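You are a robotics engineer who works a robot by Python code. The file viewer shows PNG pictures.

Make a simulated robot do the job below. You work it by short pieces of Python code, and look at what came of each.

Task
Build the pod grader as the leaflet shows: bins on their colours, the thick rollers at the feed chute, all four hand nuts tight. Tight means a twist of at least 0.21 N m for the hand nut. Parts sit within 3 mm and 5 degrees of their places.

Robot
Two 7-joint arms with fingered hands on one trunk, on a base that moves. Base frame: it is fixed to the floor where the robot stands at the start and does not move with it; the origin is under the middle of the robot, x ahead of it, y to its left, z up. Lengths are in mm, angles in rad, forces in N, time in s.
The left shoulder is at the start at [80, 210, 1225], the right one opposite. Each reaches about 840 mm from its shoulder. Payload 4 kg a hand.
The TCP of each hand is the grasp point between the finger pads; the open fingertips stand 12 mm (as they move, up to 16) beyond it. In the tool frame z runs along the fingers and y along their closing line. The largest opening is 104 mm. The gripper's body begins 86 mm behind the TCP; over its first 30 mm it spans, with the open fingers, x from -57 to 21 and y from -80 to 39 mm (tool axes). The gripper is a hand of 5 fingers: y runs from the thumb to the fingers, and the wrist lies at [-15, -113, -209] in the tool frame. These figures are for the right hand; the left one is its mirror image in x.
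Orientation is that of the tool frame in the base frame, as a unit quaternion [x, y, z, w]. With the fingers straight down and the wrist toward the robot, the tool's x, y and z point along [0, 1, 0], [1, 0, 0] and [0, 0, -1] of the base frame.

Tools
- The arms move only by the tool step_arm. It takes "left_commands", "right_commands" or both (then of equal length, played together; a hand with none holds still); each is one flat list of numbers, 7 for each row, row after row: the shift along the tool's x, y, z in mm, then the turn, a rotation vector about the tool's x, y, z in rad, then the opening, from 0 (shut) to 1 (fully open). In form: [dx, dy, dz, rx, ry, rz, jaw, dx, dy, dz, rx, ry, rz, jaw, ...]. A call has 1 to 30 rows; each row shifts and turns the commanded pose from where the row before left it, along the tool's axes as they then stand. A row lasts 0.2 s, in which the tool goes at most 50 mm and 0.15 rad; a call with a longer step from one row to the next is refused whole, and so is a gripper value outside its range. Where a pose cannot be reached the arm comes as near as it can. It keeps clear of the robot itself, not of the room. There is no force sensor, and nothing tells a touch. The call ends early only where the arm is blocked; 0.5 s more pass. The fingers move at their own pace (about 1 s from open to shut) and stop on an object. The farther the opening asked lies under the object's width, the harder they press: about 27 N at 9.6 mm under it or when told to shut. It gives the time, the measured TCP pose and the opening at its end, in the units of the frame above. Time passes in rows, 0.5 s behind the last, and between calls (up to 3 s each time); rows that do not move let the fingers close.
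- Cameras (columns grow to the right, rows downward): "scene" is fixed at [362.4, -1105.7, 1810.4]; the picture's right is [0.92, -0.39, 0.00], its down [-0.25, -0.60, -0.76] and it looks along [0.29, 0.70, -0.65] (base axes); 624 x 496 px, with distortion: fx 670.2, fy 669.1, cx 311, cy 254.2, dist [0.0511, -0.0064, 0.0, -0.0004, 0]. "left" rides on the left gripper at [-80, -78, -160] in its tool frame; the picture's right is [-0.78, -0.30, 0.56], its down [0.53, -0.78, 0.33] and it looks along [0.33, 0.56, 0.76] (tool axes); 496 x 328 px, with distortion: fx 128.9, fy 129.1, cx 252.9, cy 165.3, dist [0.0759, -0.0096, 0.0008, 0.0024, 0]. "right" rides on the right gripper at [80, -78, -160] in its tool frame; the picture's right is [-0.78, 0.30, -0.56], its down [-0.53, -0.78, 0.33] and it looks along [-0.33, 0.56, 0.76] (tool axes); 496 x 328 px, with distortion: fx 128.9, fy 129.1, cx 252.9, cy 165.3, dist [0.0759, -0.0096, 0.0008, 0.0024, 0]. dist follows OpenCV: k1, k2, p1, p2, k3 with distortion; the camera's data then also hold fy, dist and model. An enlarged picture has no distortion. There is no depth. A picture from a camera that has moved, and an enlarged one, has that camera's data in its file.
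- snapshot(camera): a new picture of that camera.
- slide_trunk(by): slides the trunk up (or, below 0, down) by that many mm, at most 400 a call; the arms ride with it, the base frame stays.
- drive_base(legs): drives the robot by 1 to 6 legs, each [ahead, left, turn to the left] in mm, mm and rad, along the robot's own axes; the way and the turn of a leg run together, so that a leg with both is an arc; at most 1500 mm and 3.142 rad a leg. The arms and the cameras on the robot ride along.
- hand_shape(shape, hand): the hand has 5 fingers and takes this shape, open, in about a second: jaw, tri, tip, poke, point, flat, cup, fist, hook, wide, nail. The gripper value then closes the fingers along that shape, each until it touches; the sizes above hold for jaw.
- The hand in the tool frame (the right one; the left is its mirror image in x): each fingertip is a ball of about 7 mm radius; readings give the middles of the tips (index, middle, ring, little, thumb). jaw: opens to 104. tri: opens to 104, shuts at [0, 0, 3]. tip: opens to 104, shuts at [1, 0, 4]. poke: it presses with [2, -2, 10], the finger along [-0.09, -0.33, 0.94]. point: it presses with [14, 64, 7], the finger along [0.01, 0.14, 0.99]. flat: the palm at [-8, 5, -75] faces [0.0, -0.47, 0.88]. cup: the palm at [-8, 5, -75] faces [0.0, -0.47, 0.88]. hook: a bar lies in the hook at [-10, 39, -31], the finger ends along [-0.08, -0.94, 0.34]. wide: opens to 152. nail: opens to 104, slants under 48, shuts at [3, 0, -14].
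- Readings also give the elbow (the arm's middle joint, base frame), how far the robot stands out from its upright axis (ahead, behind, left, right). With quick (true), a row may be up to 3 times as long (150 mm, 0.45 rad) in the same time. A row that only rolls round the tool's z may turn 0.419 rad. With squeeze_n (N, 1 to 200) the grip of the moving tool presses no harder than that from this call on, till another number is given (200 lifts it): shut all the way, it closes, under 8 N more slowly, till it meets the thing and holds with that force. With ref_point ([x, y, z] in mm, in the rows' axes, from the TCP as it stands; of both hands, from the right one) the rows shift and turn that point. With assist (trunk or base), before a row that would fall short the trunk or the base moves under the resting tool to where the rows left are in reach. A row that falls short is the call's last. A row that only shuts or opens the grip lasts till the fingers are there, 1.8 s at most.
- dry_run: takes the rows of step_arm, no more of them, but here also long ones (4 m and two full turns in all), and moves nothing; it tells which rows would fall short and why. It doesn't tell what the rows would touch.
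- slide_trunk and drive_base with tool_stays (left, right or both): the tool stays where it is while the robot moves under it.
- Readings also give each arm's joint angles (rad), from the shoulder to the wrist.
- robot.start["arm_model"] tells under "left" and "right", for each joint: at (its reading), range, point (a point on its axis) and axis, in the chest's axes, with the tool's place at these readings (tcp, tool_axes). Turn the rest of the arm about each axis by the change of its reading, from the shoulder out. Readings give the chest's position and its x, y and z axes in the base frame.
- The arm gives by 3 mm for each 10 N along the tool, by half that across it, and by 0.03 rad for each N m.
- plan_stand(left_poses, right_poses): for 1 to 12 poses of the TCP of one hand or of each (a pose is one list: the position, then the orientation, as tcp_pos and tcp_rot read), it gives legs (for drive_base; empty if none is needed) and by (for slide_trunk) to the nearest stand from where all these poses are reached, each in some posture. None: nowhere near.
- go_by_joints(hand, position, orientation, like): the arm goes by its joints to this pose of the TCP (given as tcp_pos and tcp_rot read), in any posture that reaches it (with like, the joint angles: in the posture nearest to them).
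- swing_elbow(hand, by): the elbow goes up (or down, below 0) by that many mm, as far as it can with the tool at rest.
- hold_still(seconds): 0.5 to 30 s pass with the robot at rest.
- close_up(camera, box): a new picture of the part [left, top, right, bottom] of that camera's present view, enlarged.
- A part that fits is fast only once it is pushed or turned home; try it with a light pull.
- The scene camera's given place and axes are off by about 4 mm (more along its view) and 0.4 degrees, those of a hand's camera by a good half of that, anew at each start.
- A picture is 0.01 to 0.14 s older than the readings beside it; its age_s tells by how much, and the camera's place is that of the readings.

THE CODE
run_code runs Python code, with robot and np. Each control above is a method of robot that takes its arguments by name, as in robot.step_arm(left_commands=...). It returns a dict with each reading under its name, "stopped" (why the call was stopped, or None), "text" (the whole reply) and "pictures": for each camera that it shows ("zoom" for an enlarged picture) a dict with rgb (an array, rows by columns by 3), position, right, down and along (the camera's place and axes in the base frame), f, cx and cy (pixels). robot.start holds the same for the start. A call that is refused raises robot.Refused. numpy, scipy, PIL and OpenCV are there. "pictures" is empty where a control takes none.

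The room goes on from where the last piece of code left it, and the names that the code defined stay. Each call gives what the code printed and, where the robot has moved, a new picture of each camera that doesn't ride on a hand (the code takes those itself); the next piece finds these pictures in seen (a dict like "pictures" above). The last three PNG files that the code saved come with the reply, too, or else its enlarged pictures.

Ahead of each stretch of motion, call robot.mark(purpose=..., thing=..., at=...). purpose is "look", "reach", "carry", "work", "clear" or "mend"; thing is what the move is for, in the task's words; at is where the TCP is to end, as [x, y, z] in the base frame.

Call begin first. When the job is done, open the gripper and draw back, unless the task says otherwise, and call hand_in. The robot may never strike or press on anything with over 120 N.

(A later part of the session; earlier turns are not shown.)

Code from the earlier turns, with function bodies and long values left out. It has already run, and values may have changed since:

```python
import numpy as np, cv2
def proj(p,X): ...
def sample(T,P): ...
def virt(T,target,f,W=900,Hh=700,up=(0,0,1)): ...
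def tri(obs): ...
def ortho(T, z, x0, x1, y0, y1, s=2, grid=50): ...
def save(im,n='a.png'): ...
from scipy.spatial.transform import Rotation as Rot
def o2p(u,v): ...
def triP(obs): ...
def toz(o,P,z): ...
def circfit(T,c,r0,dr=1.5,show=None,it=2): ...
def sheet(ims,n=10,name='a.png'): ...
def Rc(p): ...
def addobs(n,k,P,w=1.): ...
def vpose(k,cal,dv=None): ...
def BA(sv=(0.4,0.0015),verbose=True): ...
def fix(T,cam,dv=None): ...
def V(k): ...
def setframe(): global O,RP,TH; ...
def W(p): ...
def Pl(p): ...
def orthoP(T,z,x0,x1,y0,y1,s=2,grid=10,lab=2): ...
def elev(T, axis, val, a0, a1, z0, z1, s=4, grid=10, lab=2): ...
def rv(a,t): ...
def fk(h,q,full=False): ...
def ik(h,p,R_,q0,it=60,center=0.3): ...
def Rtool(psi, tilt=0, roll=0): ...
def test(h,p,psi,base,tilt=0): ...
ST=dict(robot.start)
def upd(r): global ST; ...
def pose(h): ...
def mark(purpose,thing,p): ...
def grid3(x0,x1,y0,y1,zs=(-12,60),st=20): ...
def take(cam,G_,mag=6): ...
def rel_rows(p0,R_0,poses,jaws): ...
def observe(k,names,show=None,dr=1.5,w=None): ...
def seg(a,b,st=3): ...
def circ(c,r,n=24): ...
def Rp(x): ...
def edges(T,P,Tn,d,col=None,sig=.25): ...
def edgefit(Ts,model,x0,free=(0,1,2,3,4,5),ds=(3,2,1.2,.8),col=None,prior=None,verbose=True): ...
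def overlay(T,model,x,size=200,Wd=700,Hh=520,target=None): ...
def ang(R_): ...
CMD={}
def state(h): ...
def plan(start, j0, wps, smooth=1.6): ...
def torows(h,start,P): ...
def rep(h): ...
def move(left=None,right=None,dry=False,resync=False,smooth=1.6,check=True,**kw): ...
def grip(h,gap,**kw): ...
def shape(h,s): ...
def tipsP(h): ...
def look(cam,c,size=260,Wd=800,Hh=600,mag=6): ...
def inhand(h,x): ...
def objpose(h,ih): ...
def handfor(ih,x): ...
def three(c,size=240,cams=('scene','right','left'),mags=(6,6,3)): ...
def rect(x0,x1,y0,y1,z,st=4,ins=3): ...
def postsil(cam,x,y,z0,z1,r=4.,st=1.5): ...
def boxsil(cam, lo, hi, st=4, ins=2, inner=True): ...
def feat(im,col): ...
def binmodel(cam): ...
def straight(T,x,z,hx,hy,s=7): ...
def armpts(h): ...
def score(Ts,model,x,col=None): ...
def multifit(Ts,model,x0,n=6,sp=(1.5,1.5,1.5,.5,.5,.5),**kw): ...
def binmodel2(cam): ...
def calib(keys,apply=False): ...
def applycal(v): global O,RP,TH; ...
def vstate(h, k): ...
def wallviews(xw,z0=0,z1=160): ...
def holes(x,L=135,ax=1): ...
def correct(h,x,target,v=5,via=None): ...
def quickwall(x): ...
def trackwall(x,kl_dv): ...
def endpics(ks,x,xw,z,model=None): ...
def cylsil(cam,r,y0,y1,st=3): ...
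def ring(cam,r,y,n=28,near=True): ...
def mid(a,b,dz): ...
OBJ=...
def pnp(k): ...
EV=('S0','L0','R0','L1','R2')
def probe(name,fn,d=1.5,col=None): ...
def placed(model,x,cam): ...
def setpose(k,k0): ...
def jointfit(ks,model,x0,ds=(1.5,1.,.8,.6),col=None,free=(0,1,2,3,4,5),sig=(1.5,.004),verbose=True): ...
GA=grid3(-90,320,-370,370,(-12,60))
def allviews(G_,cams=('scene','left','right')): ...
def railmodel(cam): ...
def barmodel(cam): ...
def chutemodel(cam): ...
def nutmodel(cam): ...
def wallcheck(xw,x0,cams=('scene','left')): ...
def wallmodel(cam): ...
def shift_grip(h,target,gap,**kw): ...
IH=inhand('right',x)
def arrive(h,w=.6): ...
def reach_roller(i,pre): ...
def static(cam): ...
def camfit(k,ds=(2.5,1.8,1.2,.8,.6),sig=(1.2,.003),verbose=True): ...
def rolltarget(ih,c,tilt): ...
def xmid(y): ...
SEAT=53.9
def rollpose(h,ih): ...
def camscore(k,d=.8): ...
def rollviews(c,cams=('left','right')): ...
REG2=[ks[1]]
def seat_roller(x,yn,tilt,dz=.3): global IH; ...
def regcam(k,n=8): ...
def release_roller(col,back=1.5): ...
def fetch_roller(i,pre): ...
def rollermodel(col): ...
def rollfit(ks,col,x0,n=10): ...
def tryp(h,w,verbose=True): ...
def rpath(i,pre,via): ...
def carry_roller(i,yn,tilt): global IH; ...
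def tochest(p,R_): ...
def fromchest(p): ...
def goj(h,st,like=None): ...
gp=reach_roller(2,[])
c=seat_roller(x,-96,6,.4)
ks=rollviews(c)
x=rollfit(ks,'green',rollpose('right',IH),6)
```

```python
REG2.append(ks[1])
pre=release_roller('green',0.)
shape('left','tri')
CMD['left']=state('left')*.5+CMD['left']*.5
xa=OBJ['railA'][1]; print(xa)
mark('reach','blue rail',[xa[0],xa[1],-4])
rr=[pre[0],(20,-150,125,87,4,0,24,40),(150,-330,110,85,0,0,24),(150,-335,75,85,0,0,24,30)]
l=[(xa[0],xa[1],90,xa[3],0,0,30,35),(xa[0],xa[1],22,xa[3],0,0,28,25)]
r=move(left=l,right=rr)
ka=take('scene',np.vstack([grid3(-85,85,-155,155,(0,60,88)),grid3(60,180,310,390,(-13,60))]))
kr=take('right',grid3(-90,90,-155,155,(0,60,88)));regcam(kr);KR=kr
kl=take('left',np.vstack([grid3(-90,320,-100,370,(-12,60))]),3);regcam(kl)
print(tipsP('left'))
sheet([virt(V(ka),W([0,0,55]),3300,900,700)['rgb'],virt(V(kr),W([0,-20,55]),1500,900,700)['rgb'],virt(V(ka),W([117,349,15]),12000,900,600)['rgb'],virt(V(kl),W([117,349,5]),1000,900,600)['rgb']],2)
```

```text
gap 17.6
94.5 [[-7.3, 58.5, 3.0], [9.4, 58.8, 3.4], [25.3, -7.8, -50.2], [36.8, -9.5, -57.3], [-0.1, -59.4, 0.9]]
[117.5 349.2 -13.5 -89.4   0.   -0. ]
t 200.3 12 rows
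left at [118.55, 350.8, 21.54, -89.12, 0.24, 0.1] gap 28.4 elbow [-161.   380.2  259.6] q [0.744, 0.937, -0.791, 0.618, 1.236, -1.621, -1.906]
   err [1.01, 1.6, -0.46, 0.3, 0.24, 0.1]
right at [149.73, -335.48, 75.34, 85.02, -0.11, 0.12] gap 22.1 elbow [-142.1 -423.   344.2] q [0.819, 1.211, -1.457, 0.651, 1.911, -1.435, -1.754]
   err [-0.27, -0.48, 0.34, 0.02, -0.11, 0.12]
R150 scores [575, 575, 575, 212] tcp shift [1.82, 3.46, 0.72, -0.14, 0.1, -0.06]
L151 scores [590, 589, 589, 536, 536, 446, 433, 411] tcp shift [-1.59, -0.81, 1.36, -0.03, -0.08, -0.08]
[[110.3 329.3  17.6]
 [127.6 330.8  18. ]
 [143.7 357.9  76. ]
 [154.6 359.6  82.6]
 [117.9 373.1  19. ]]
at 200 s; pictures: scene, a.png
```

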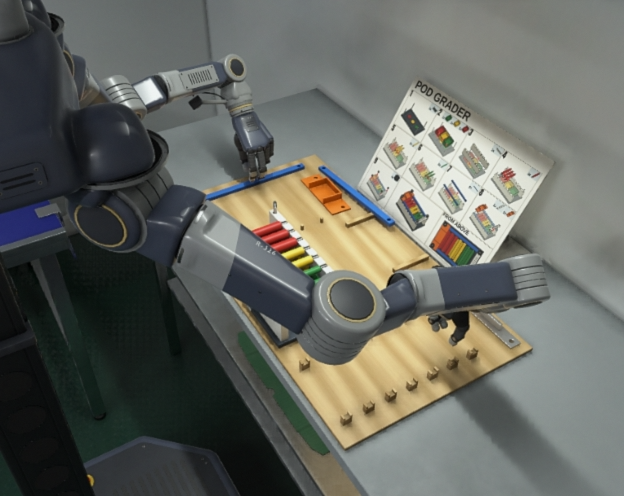

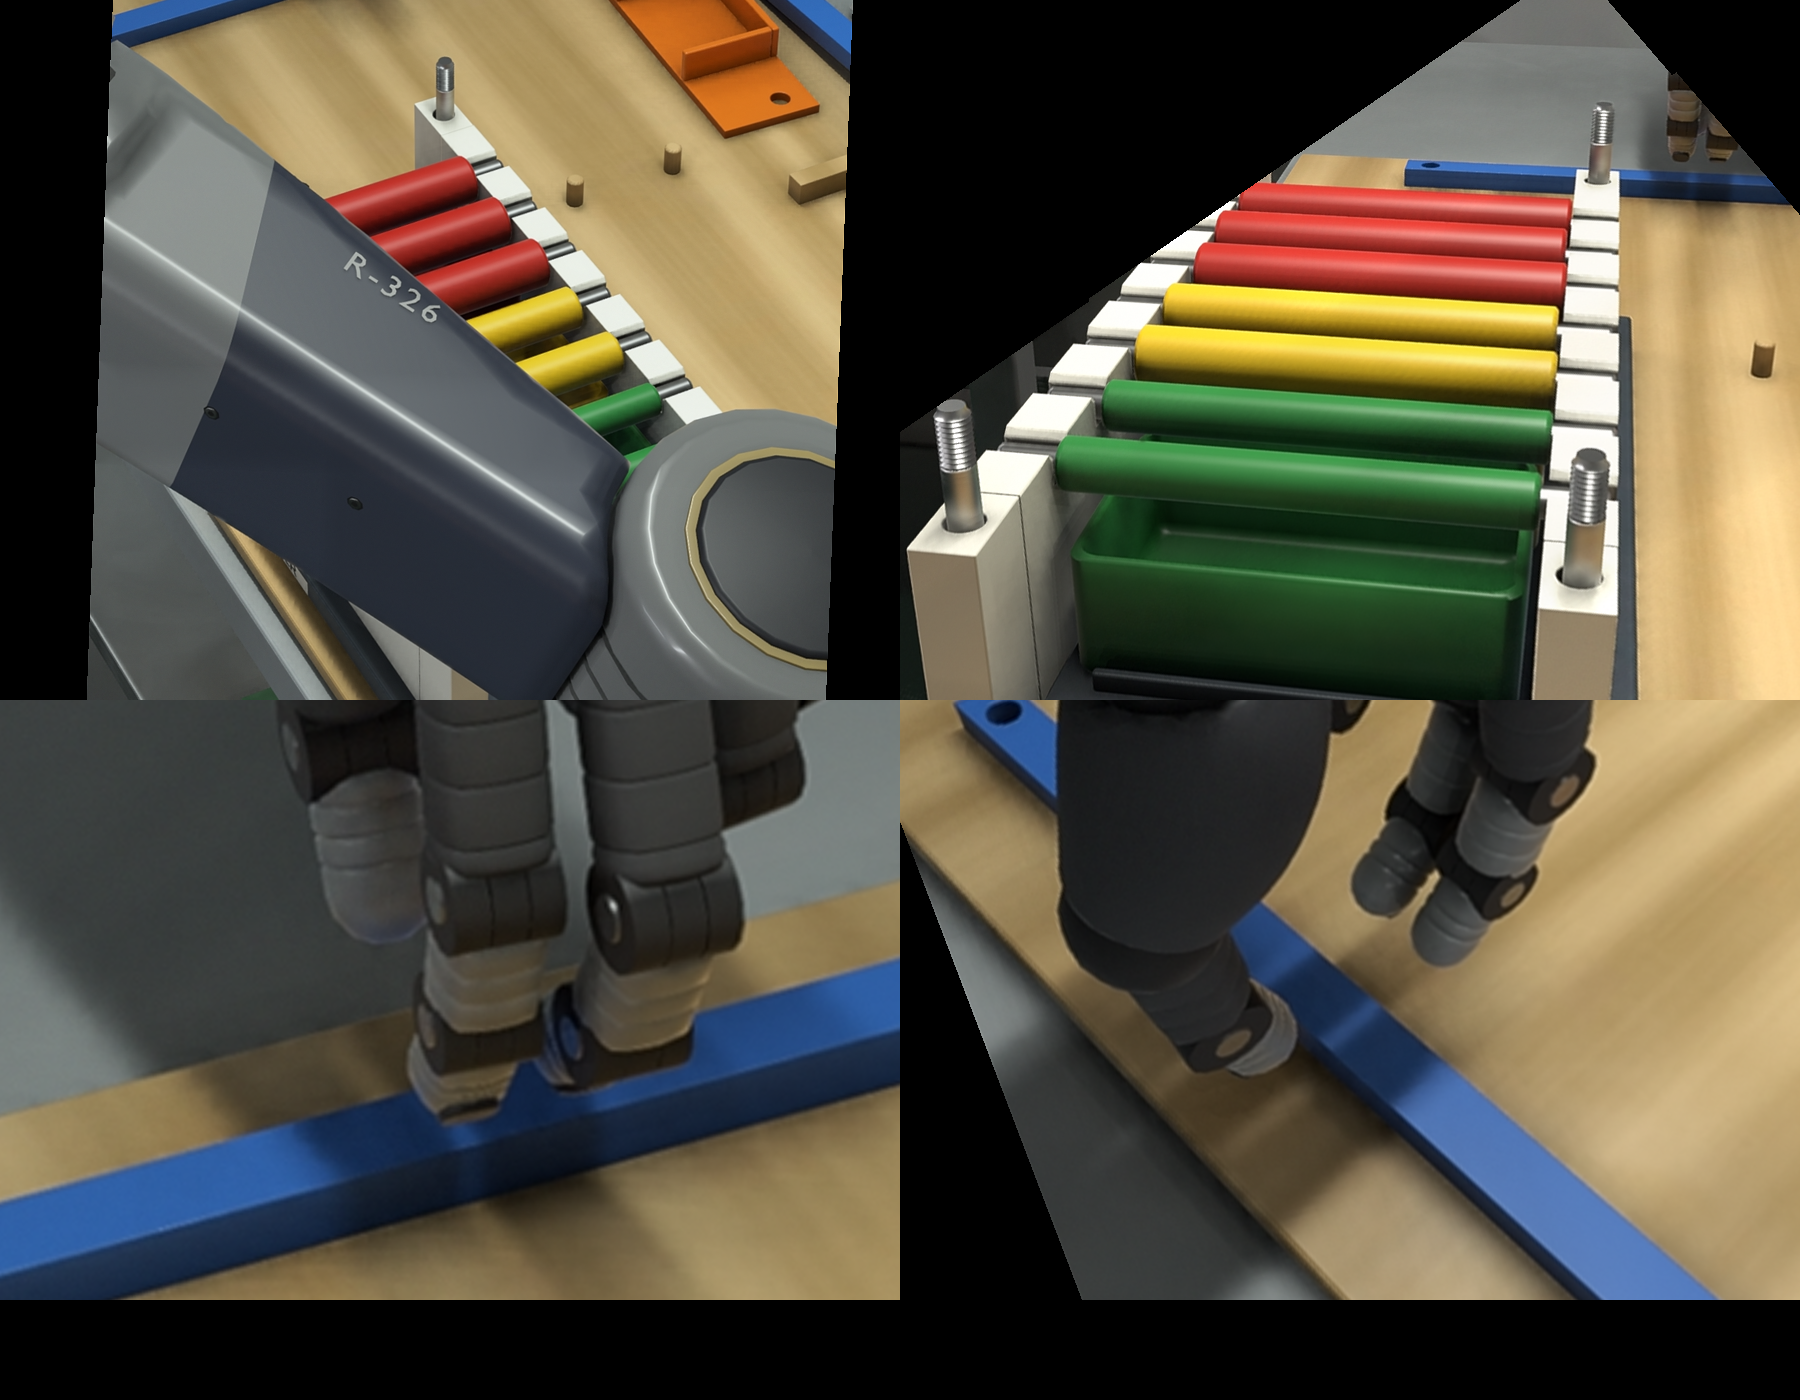

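```python
for i,(col,yn) in enumerate(zip(['red']*3+['yellow']*2+['green']*2,range(96,-97,-32))):
    y=edgefit([V(kr),V(ka)],rollermodel(col),[0,yn,SEAT,90,0,0],(0,1,2,3,5),col=col,ds=(2,1.2,.8),prior=[5,1,5,1,5,5])
    OBJ['R%d'%i]=[rollermodel(col),y]
CMD['left']=vstate('left',kl)*.4+state('left')*.6; print(CMD['left'])
r=move(left=[(xa[0],xa[1],3,xa[3],0,0,26,12),(xa[0],xa[1],-4.2,xa[3],0,0,26,4)],smooth=1)
print(tipsP('left'))
grip('left',0,squeeze_n=9)
print(tipsP('left'))
ka,a=look('scene',[117,349,0],90,800,600);kl,b=look('left',[117,349,-5],110,800,600)
sheet([a,b],2)
```

```text
fit [0.21, 97.57, 54.0, 89.48, 0.0, -0.12] ['76/164', '58/164']
fit [0.43, 62.34, 55.13, 89.85, 0.0, -0.55] ['117/164', '27/164']
fit [0.69, 33.94, 53.56, 90.27, 0.0, 0.15] ['64/162', '62/164']
fit [0.15, 0.0, 54.16, 92.78, 0.0, 1.35] ['85/164', '52/164']
fit [0.41, -30.78, 53.7, 91.0, 0.0, 0.48] ['83/164', '53/164']
fit [0.53, -62.54, 53.58, 90.99, 0.0, 0.53] ['89/164', '40/164']
fit [0.63, -98.87, 56.03, 90.15, 0.0, 0.01] ['124/162', '3/164']
[117.9 350.5  22.1 -89.1   0.2   0.1]
t 201.8 5 rows
left at [118.66, 349.47, -2.46, -89.58, -0.11, 0.12] gap 27.6 elbow [-151.2  376.1  262.1] q [0.705, 0.932, -0.785, 0.522, 1.229, -1.571, -1.976]
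   err [1.12, 0.27, 1.74, -0.16, -0.11, 0.12]
[[109.2 329.4  -6.1]
 [127.6 329.6  -6.5]
 [143.9 356.1  52. ]
 [155.4 357.8  59.3]
 [118.  370.   -5.2]]
left at [118.3, 347.71, -2.36, -89.58, 0.01, 0.11] gap 14.5 elbow [-154.8  376.2  261.4] q [0.703, 0.934, -0.785, 0.522, 1.232, -1.573, -1.976]
   err [0.76, -1.5, 1.84, -0.16, 0.01, 0.11]
   tips [[-8.0, 15.8, 5.1], [9.4, 12.9, 3.8], [25.4, -6.5, -54.4], [36.9, -8.2, -61.7], [0.0, -17.1, 3.2]]
[[110.4 331.8  -7.5]
 [127.8 334.9  -6.1]
 [143.5 354.4  52.1]
 [155.  356.2  59.4]
 [118.2 364.8  -5.6]]
at 202 s; pictures: scene, a.png
```

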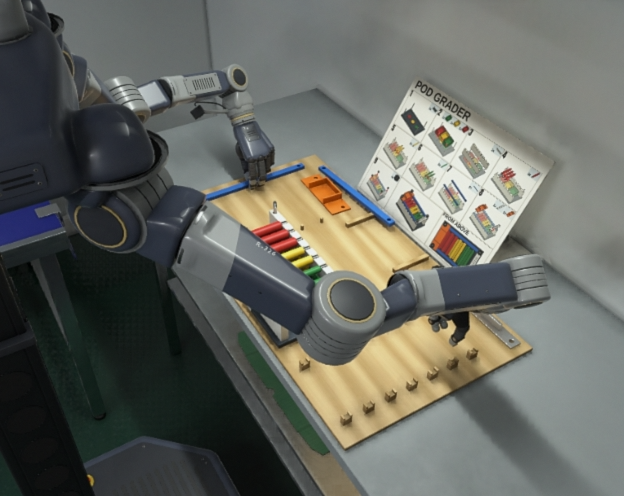

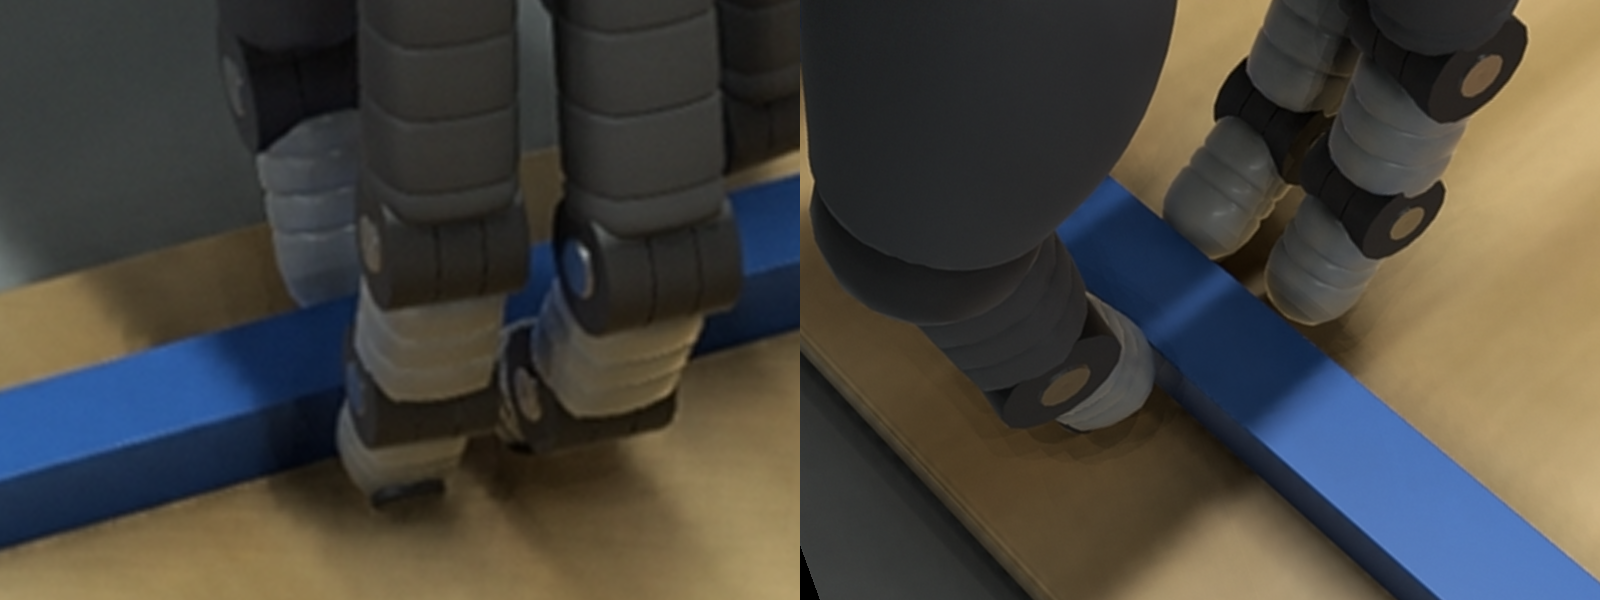

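```python
c=CMD['left'].copy(); c[2]+=1.5
rows=torows('left',CMD['left'],[np.r_[c,0]])+[0,0,0,0,0,0,0]*2
upd(robot.step_arm(left_commands=[float(a) for a in rows])); CMD['left']=c; rep('left'); print(ST['left_fingertips'],tipsP('left'))
ka,a=look('scene',[117,349,0],90,800,600);kl,b=look('left',[117,349,-5],110,800,600)
sheet([a,b],2)
```

```text
left at [118.59, 349.68, -1.96, -89.58, -0.22, 0.13] gap 10.1 elbow [-158.9  374.   261.1] q [0.707, 0.932, -0.787, 0.529, 1.229, -1.573, -1.972]
   err [1.05, 0.48, 0.74, -0.16, -0.22, 0.13]
[[-8.9, 11.2, 3.6], [9.1, 10.9, 4.1], [25.4, -7.9, -62.1], [36.4, -7.7, -66.6], [0.2, -14.7, 3.7]] [[109.8 338.4  -5.6]
 [127.8 338.9  -6.1]
 [143.8 357.5  60.2]
 [154.8 357.4  64.7]
 [118.7 364.4  -5.6]]
at 204 s; pictures: scene, a.png
```

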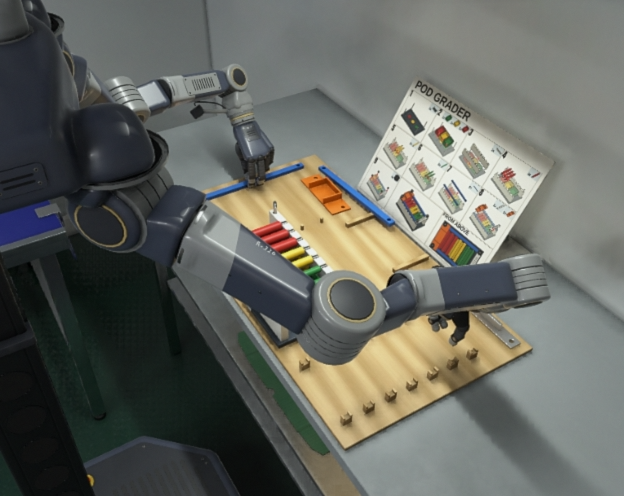

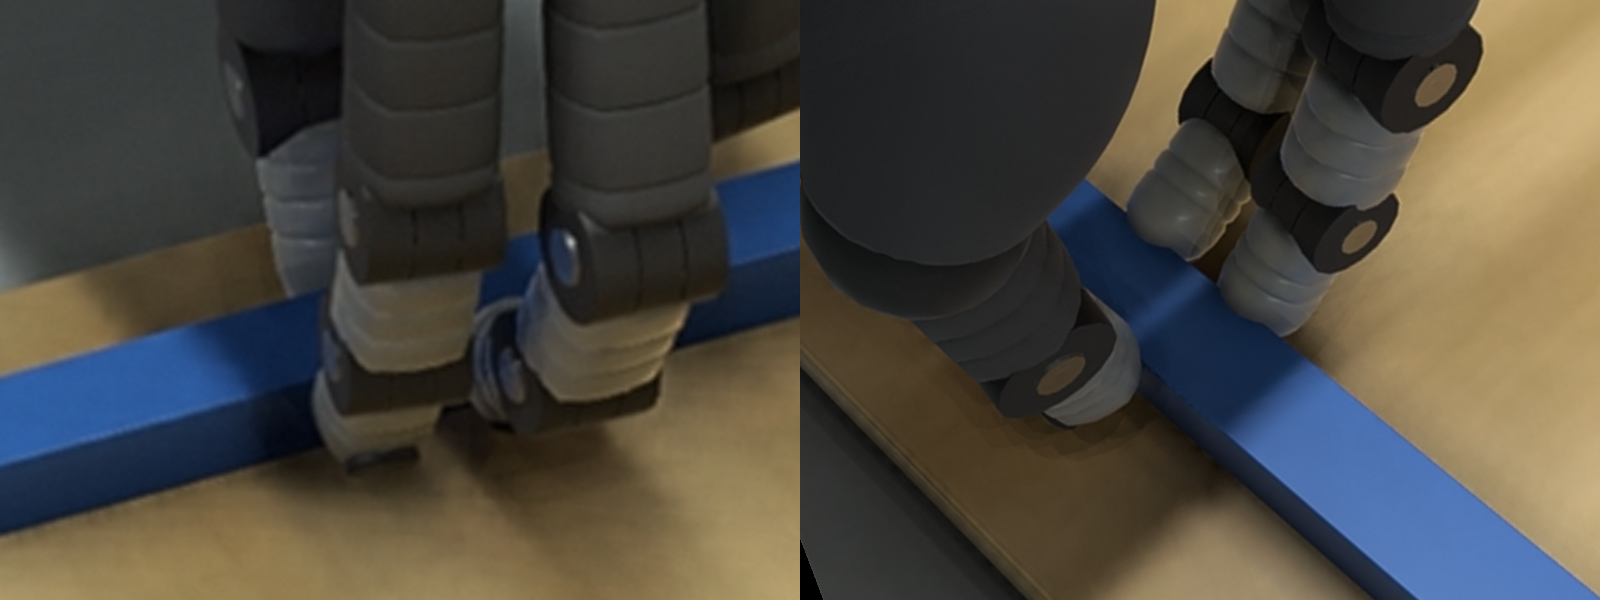

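```python
xa=OBJ.pop('railA')[1]
IH=inhand('left',xa+[0,1.5,0,0,0,0])
mark('carry','blue rail',[-68,0,71])
c=CMD['left'].copy()
r=move(left=[(c[0],c[1],c[2]+22,*c[3:],None,7)],smooth=1.2)
print(ST['left_fingertips'])
x=objpose('left',IH)
G_=grid3(-40,275,335,365,(0,20),15)
ks=[take('scene',G_),take('left',np.vstack([G_,grid3(-90,320,-100,370,(-12,60))]),4)];regcam(ks[1])
x=multifit([V(k) for k in ks],railmodel,x,col='blue',ds=(5,3,2,1.2,.8),n=6,sp=(1,1,1,1,3,1))
sheet([overlay(V(k),railmodel,x,330,900,600) for k in ks],2)
```

```text
t 204.8 5 rows
left at [119.73, 348.51, 19.74, -89.58, -0.22, 0.13] gap 10.1 elbow [-157.8  384.1  263.5] q [0.745, 0.939, -0.824, 0.62, 1.255, -1.609, -1.908]
   err [2.19, -0.7, 0.44, -0.16, -0.22, 0.13]
[[-8.9, 11.2, 3.6], [9.1, 10.9, 4.1], [24.5, -4.2, -64.9], [37.1, -4.5, -70.7], [0.2, -14.7, 3.7]]
L157 scores [801, 799, 797, 663] tcp shift [-2.85, -0.76, -0.9, 0.05, -0.19, -0.03]
  363 [117.29, 352.34, 7.41, -89.5, 2.04, -1.02]
  362 [117.28, 352.33, 7.41, -89.5, 2.03, -1.02]
  362 [117.27, 352.33, 7.41, -89.5, 2.0, -1.02]
at 205 s; pictures: scene, a.png
```

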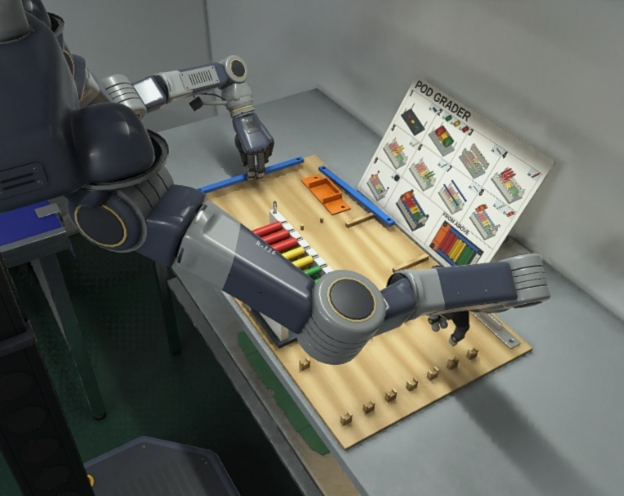

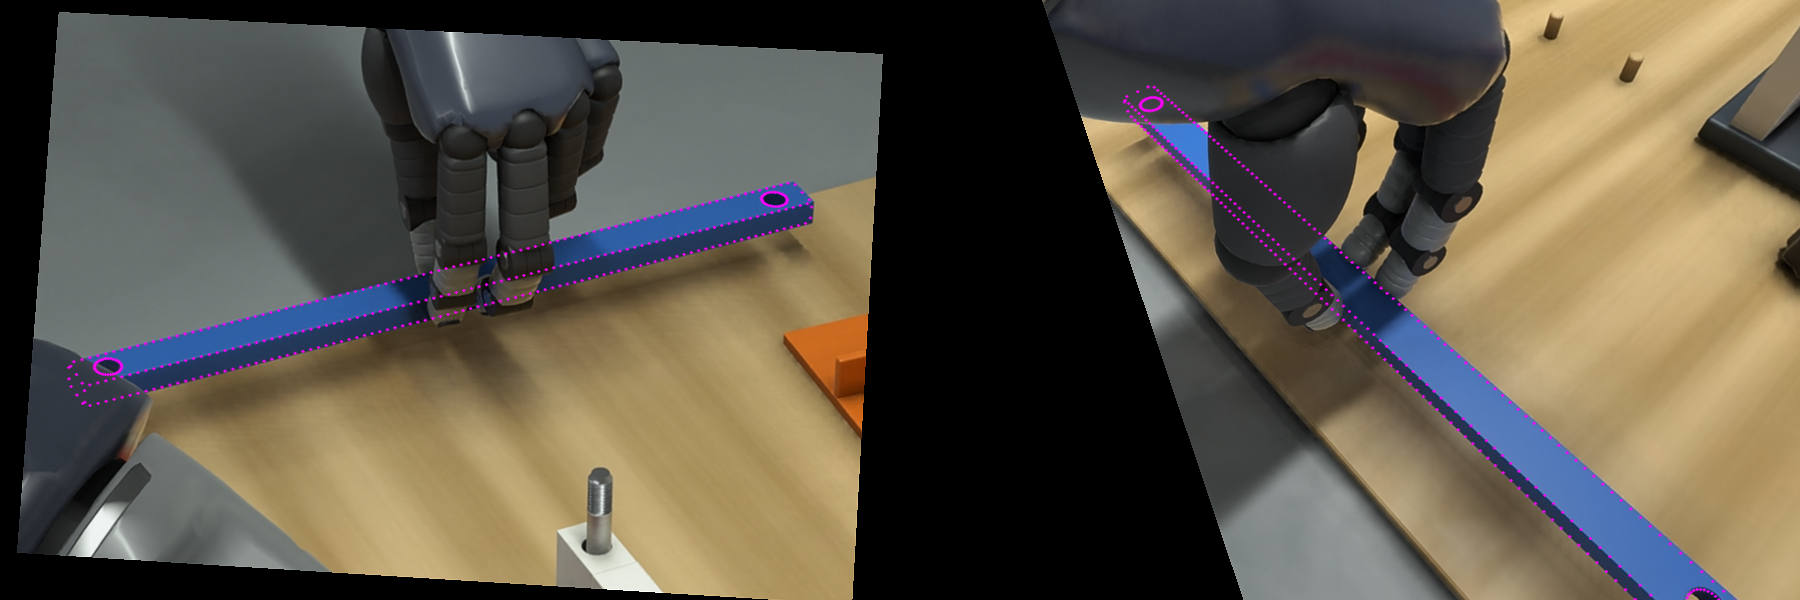

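```python
def railmodel(cam):
    M=boxsil(cam,[-7.5,-147.5,0],[7.5,147.5,9],2.5); return np.vstack([M,circ([0,135,9],4.8,40),circ([0,-135,9],4.8,40)])
OBJ['railB'][0]=railmodel
IH=inhand('left',x); g=handfor(IH,[-68,0,97,0,0,0]); print(g)
s=state('left')
r=move(left=[(s[0],s[1],135,*s[3:],None,35),(g[0],g[1]+10,132,*g[3:],None,36,.11),(*g,None,15)],resync=True,smooth=2)
def railviews(xw,z,cams=('left','right')):
    G_=np.vstack([grid3(xw-15,xw+15,-155,155,(z-10,z+15),15),grid3(-80,80,-150,150,(59,88))]); ks=[]
    for cam in cams:
        if cam=='scene': k=take(cam,G_)
        elif cam=='right': k=take(cam,G_); setpose(k,KR); camfit(k,ds=(1.2,.8,.6),verbose=False)
        else: k=take(cam,np.vstack([G_,GA]),4); regcam(k)
        ks.append(k)
    return ks
def railfit(ks,x0,n=8):
    x=multifit([V(k) for k in ks],railmodel,x0,col='blue',ds=(4,3,2,1.2,.8),n=n,sp=(1.2,1.2,1,.7,1,.7))
    x=jointfit(ks,railmodel,x,col='blue',ds=(1.,.8,.6)); print('holes',holes(x))
    sheet([overlay(V(k),railmodel,x,sz,900,700,target=x[:3]+[0,yy,0]) for k,sz,yy in zip(ks,(330,170,330),(-20,-70,0))],2); return x
ks=railviews(-68,97); x=railfit(ks,objpose('left',IH))
```

```text
[-64.6   2.2 109.5  -0.1   1.8   1.2]
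t 209.9 22 rows
left at [-66.35, 1.83, 109.64, -0.45, 1.79, 1.26] gap 10.1 elbow [-387.   174.3  159.4] q [0.77, -0.258, -1.604, 2.059, -0.714, -1.51, 0.586]
   err [-1.76, -0.35, 0.14, -0.35, -0.03, 0.1]
L158 scores [724, 715, 704, 674, 514, 461] tcp shift [-1.64, -0.57, -0.26, -0.0, -0.06, 0.06]
  207 [-67.34, 2.7, 93.91, -0.02, -1.83, -1.19]
  207 [-67.32, 2.7, 93.88, -0.02, -1.84, -1.19]
  206 [-67.34, 2.71, 93.93, -0.02, -1.85, -1.19]
joint [-67.3, 2.67, 93.78, -0.01, -1.8, -1.17] [('L158', 'o', 204, 276), ('L158', 's', 748, 1568), ('R159', 'o', 4, 6), ('R159', 's', 963, 1481)]
    L158 [ 1.2  0.8 -0.9 -1.  -0.3  0.9] at [-147.9  -81.   266.6]
    R159 [ 1.9 -2.9  1.6 -2.8  1.2  1.1] at [  63.2 -407.5  233.3]
holes [[-67.19, 137.64, 91.03], [-67.42, -132.3, 96.53]]
at 210 s; pictures: scene, a.png
```

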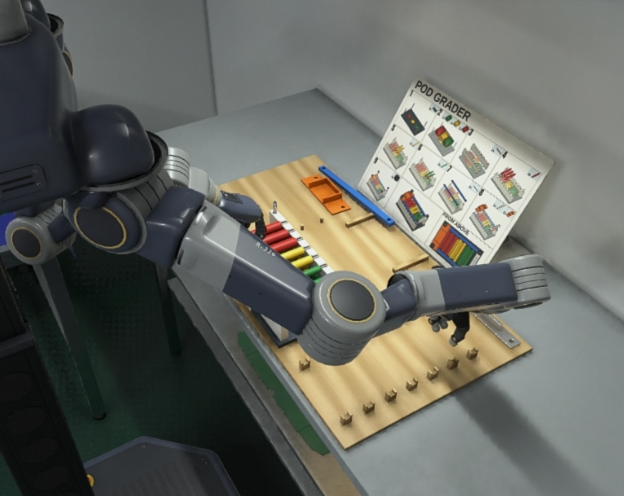

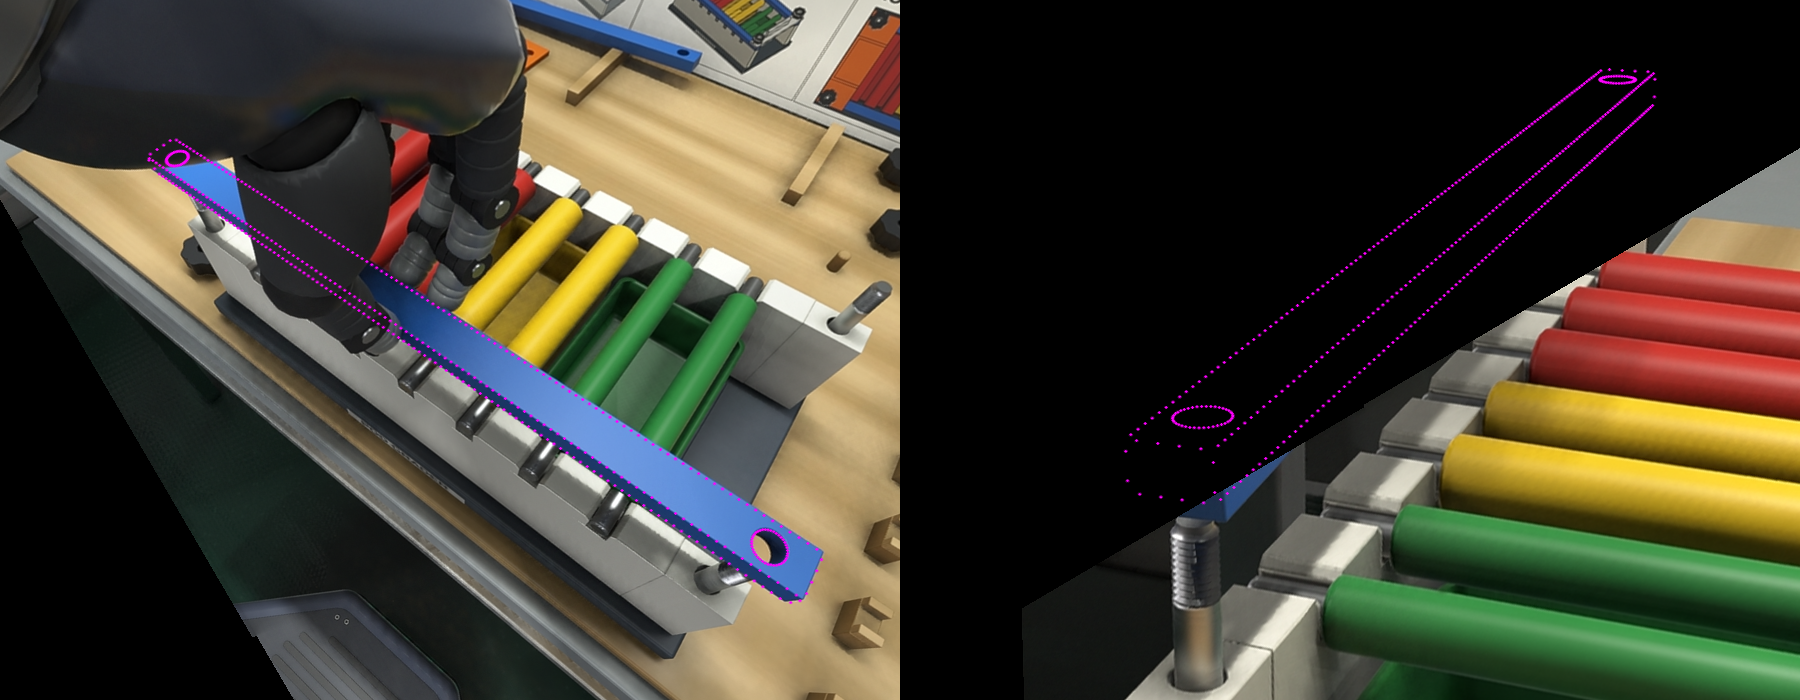

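```python
SC=Pl(V('S0')[0]['position'])
def segd(p,q,a,b):
    t=np.linspace(0,1,40)[:,None]; A=p+t*(q-p); B=a+t*(b-a); return np.linalg.norm(A[:,None]-B[None],axis=2).min()
def campose(h,st):
    R_=Rtool(*st[3:6]); sg=1 if h=='right' else -1
    o=np.array(st[:3])+R_@[80*sg,-78,-160]
    ax=np.array([[-.78,.3*sg,-.56*sg],[-.53*sg,-.78,.33],[-.33*sg,.56,.76]])@R_.T
    return dict(position=o,right=ax[0],down=ax[1],along=ax[2],f=128.9,cx=252.9,cy=165.3,dist=[.0759,-.0096,0,0,0])
KEY=np.array([[x_,y_,95] for x_ in(-68,68) for y_ in(-140,140)])
q0=np.array(ST['right_joint angles'])
for st in([-100,-450,75,80,0,0],[-60,-450,60,75,0,0],[-20,-480,60,75,0,0],[-100,-420,60,70,0,0],[40,-480,50,80,0,0],[-60,-400,50,70,0,0]):
    q=q0.copy(); s0=CMD['right']
    for t in np.linspace(0,1,8)[1:]:
        s=s0+(np.array(st)-s0)*t; q,e,mg,ps=ik('right',*tochest(s[:3],Rtool(*s[3:])),q,15,0.05)
    ps=fromchest(ps); cl=[round(min(segd(k,SC,ps[1],ps[3]),segd(k,SC,ps[3],ps[5]),segd(k,SC,ps[5],np.array(st[:3])))) for k in KEY]
    print(st,'err %.1f mg %.2f'%(e,mg),'elbow',ps[3],'clear',cl,proj(campose('right',st),KEY).round().tolist()); tryp('right',[(*st,None)])
```

```text
[-100, -450, 75, 80, 0, 0] err 0.0 mg 0.12 elbow [-387.7 -472.2  328.6] clear [145, 106, 171, 180] [[285.0, 77.0], [289.0, 32.0], [317.0, 108.0], [313.0, 61.0]]
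8 every row is in reach
[-60, -450, 60, 75, 0, 0] err 0.0 mg 0.23 elbow [-357.4 -472.4  317.1] clear [141, 101, 171, 175] [[269.0, 51.0], [273.0, 1.0], [307.0, 87.0], [301.0, 36.0]]
7 every row is in reach
[-20, -480, 60, 75, 0, 0] err 0.0 mg 0.42 elbow [-307.  -478.3  324.7] clear [107, 89, 163, 161] [[256.0, 29.0], [263.0, -16.0], [297.0, 71.0], [294.0, 23.0]]
7 every row is in reach
[-100, -420, 60, 70, 0, 0] err 0.0 mg 0.02 elbow [-412.5 -456.5  312.9] clear [147, 111, 171, 184] [[274.0, 63.0], [270.0, 2.0], [311.0, 94.0], [300.0, 37.0]]
8 every row is in reach
[40, -480, 50, 80, 0, 0] err 0.0 mg 0.45 elbow [-226.6 -465.4  332.1] clear [53, 66, 124, 132] [[247.0, 9.0], [264.0, -24.0], [292.0, 60.0], [295.0, 18.0]]
6 every row is in reach
[-60, -400, 50, 70, 0, 0] err 0.0 mg 0.15 elbow [-377.9 -460.8  302.6] clear [139, 106, 159, 180] [[263.0, 51.0], [261.0, -13.0], [307.0, 89.0], [295.0, 27.0]]
7 every row is in reach
at 210 s; pictures: scene
```

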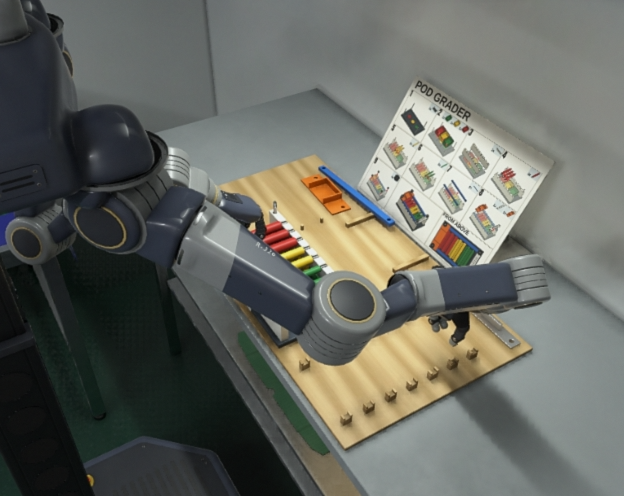

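```python
mark('look','blue rail',[-75,-450,65])
r=move(right=[(-75,-450,65,82,0,0,None,40)],smooth=2)
kr=take('right',np.vstack([grid3(-90,90,-155,155,(0,60,100)),GA]));regcam(kr);KR=kr
ks=railviews(-68,97,('left','right','scene')); x=railfit(ks,x)
```

```text
t 212.1 9 rows
right at [-76.66, -449.2, 63.14, 82.16, -0.34, 0.12] gap 22.1 elbow [-361.  -479.8  331.1] q [1.653, 1.155, -1.665, 1.243, 1.826, -1.524, -1.866]
   err [-1.66, 0.8, -1.86, 0.16, -0.34, 0.12]
R160 scores [1169, 1164, 1163, 939] tcp shift [-0.47, 3.09, -0.13, -0.1, 0.06, -0.27]
L161 scores [728, 726, 724, 626, 503, 438] tcp shift [0.03, 0.42, -0.28, 0.0, -0.04, 0.06]
  506 [-69.42, 3.15, 98.5, 1.16, -2.46, 1.69]
  462 [-67.49, 2.94, 94.05, 0.4, -1.96, -0.23]
  461 [-67.49, 2.94, 94.03, 0.4, -1.9, -0.24]
joint [-69.47, 3.2, 98.55, 1.17, -2.29, 1.72] [('L161', 'o', 197, 288), ('L161', 's', 789, 1594), ('R162', 'o', 165, 333), ('R162', 's', 1138, 2004), ('S163', 'o', 144, 278)]
    L161 [ 0.   0.2  0.5 -0.7 -0.6  0.6] at [-147.9  -80.1  266.3]
    R162 [-0.7 -3.3  1.4 -1.9  4.6 -1.2] at [-166.7 -515.   222.6]
holes [[-72.4, 138.11, 102.6], [-66.55, -131.71, 94.5]]
at 212 s; pictures: scene, a.png
```

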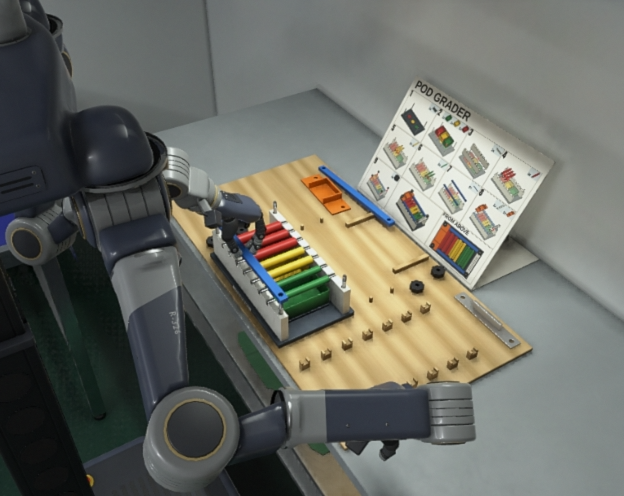

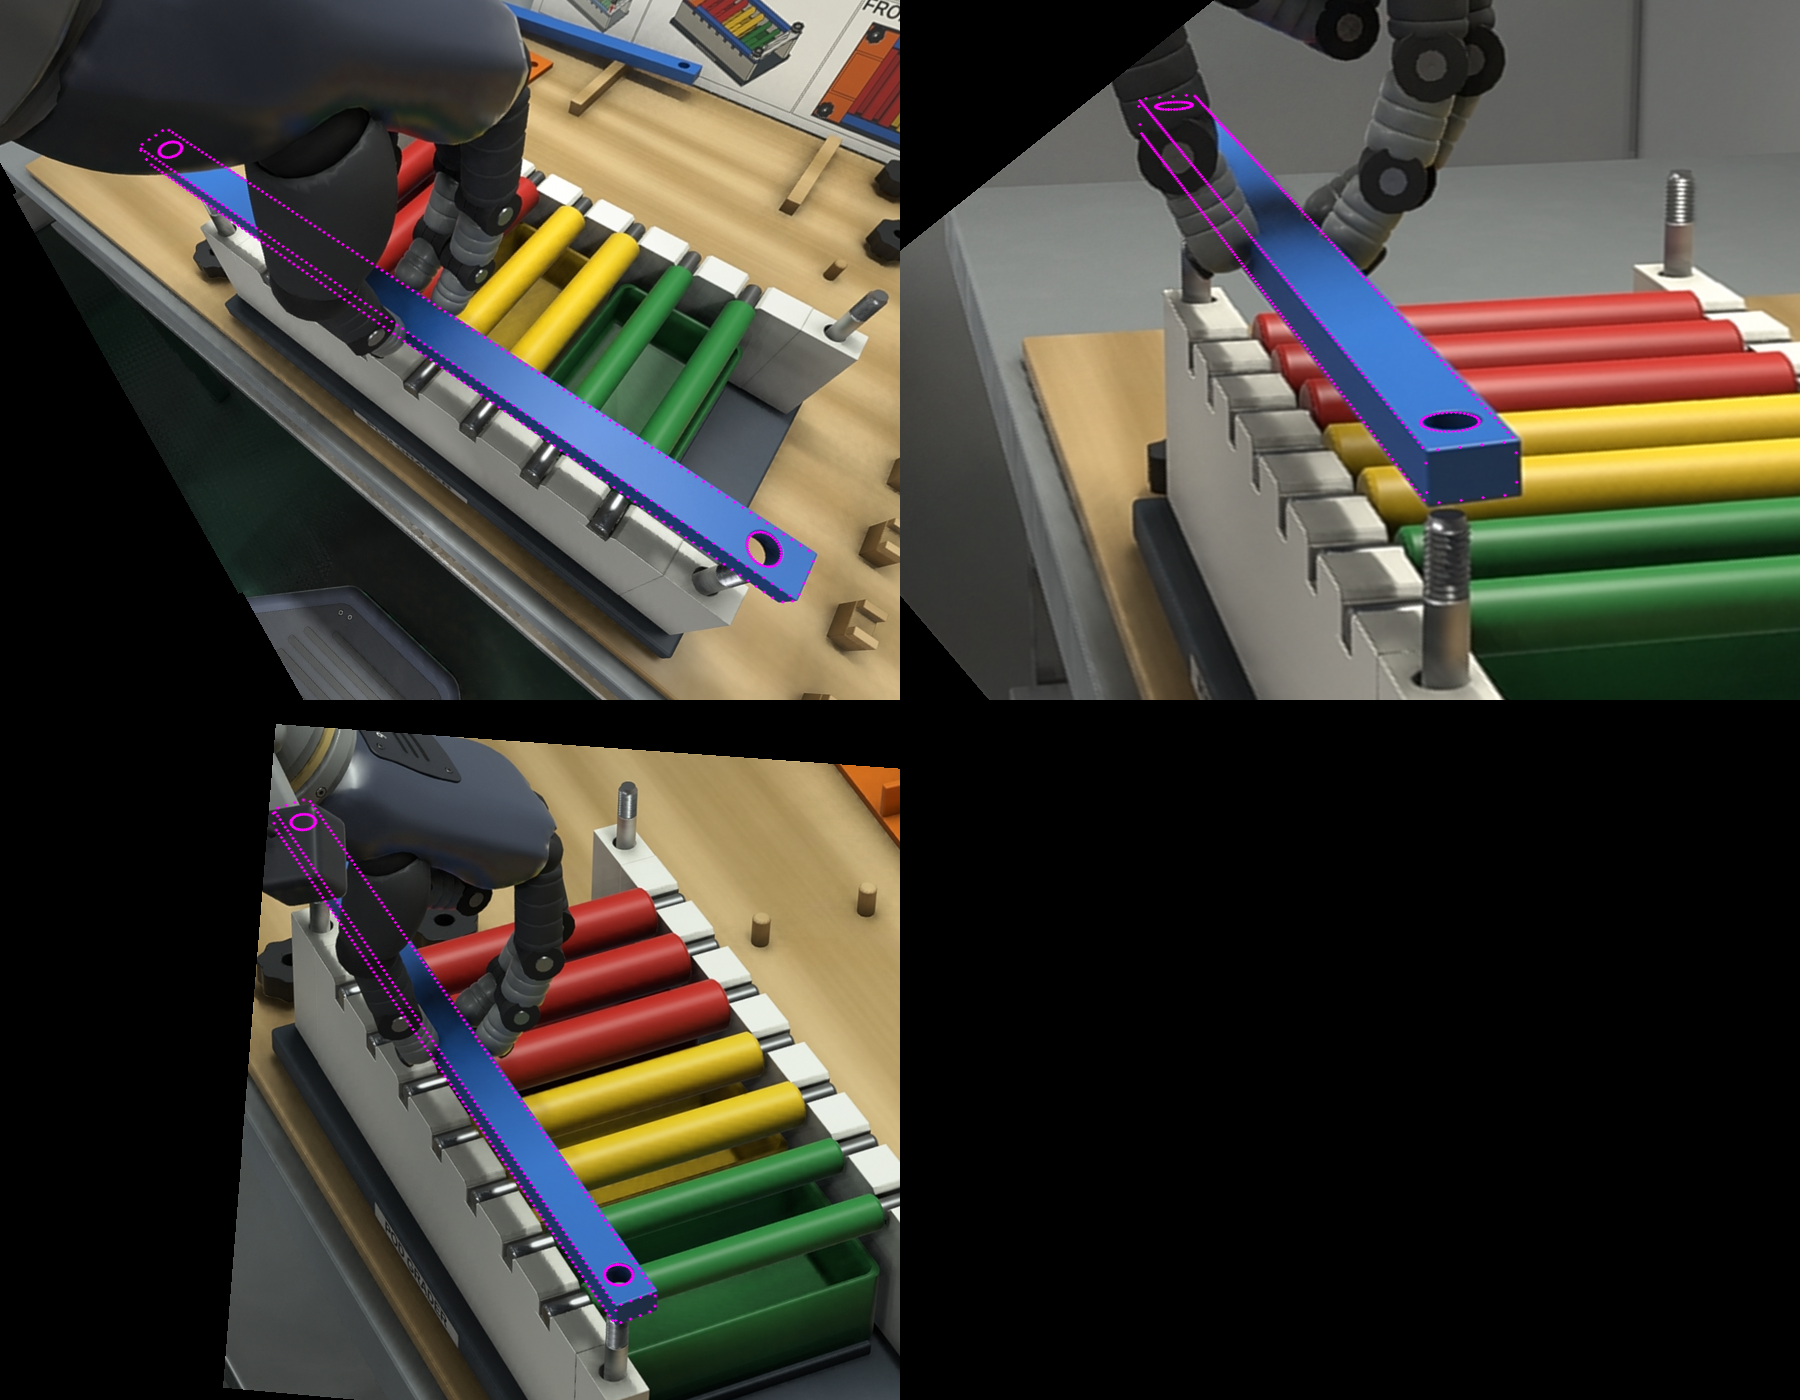

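```python
def probeobj(name,x,M,col='blue',keys=None):
    out=name+': '; R_=Rp(x)
    for k in keys or EV:
        T=V(k); P=W(M[:,:3]@R_.T+x[:3]); Q,n,w=edges(T,P,M[:,3:]@R_.T@RP.T,1.5,col); m=w>.4
        out+=' | '+k+' '+(str(np.round(np.median((Q-P)[m]@RP@R_,axis=0),2).tolist()) if m.sum()>4 else '-')
    print(out)
for nm,xx in(('B',OBJ['railB'][1]),('A',xa)):
    probeobj(nm+' +x top',xx,seg([7.5,-130,9],[7.5,130,9]));probeobj(nm+' -x top',xx,seg([-7.5,-130,9],[-7.5,130,9]),None)
    probeobj(nm+' -x bot',xx,seg([-7.5,-130,0],[-7.5,130,0]));probeobj(nm+' +x bot',xx,seg([7.5,-130,0],[7.5,130,0]))
    probeobj(nm+' +y top',xx,seg([-6,147.5,9],[6,147.5,9],.5),None);probeobj(nm+' -y top',xx,seg([-6,-147.5,9],[6,-147.5,9],.5),None)
```

```text
B +x top:  | S0 [0.18, 0.0, 0.16] | L0 [0.0, 0.0, 0.0] | R0 [0.0, 0.0, 0.0] | L1 [0.26, 0.0, 0.14] | R2 [0.13, 0.0, 0.12]
B -x top:  | S0 [-0.27, -0.0, -0.24] | L0 [-0.33, -0.0, -0.35] | R0 [-0.15, 0.0, -0.26] | L1 [-0.27, -0.0, -0.14] | R2 [-0.31, 0.0, -0.28]
B -x bot:  | S0 [-0.63, 0.0, -0.55] | L0 [-0.73, 0.0, -0.76] | R0 [-0.41, -0.0, -0.67] | L1 [-0.83, 0.0, -0.42] | R2 [-0.68, 0.0, -0.59]
B +x bot:  | S0 - | L0 - | R0 [-0.15, -0.0, -0.26] | L1 - | R2 -
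B +y top:  | S0 [-0.0, -0.14, -0.2] | L0 [-0.0, -0.12, -0.02] | R0 - | L1 [-0.0, -0.1, -0.06] | R2 -
B -y top:  | S0 [0.0, -0.49, -0.53] | L0 [-0.0, -0.7, 0.34] | R0 [0.0, -0.68, -0.25] | L1 [-0.0, -0.9, 0.06] | R2 [0.0, -0.57, -0.54]
A +x top:  | S0 [0.2, -0.0, -0.26] | L0 [1.42, 0.0, -0.26] | R0 - | L1 [0.31, -0.0, -0.18] | R2 -
A -x top:  | S0 [-0.07, -0.0, 0.1] | L0 [-0.35, 0.0, 0.08] | R0 - | L1 [-0.31, -0.0, 0.19] | R2 -
A -x bot:  | S0 [-0.15, 0.0, 0.19] | L0 - | R0 - | L1 [-0.56, 0.0, 0.34] | R2 -
A +x bot:  | S0 [0.29, -0.0, -0.38] | L0 [-0.12, -0.0, 0.02] | R0 - | L1 [0.05, 0.0, -0.03] | R2 -
A +y top:  | S0 [0.0, 0.19, 0.15] | L0 [-0.0, 0.09, 0.08] | R0 - | L1 [0.0, 0.44, 0.19] | R2 -
A -y top:  | S0 [-0.0, -0.33, -0.15] | L0 [-0.0, -0.34, -0.12] | R0 - | L1 [0.0, -0.38, 0.08] | R2 -
at 212 s; pictures: none, as the robot has not moved
```

```python
def railmodel(cam):
    M=boxsil(cam,[-7.9,-148,-.3],[7.9,148,9],2.5); E=boxsil(cam,[-7.9,-148,-.3],[7.9,148,9],.8); E=E[np.abs(E[:,4])<.5]
    return np.vstack([M,E,circ([0,135,9],4.8,40),circ([0,-135,9],4.8,40)])
OBJ['railB'][0]=railmodel
edgefit([V(k) for k in EV],*OBJ['railB'],ds=(1,.8),col='blue')
x=railfit(ks,np.array([-68.5,3,96.5,.8,-1,.8]),12)
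```

```text
fit [302.92, 173.12, -5.95, 0.86, 0.14, -3.08] ['365/506', '316/480', '269/506', '375/480', '197/506']
  765 [-68.48, 3.53, 97.4, 0.98, -2.49, 1.22]
  764 [-68.52, 3.53, 97.46, 1.0, -2.5, 1.25]
  763 [-68.48, 3.53, 97.4, 0.98, -2.49, 1.22]
joint [-68.37, 3.55, 97.25, 0.95, -2.52, 1.18] [('L161', 'o', 252, 339), ('L161', 's', 915, 1650), ('R162', 'o', 289, 411), ('R162', 's', 1217, 2025), ('S163', 'o', 246, 398)]
    L161 [-0.3  0.   0.4 -1.3  0.1  0.9] at [-147.8  -80.   266.7]
    R162 [-0.7 -3.2  1.6 -1.6  4.7 -1.1] at [-166.7 -515.   222.4]
holes [[-70.73, 138.5, 100.02], [-66.0, -131.4, 94.49]]
at 212 s; pictures: a.png
```

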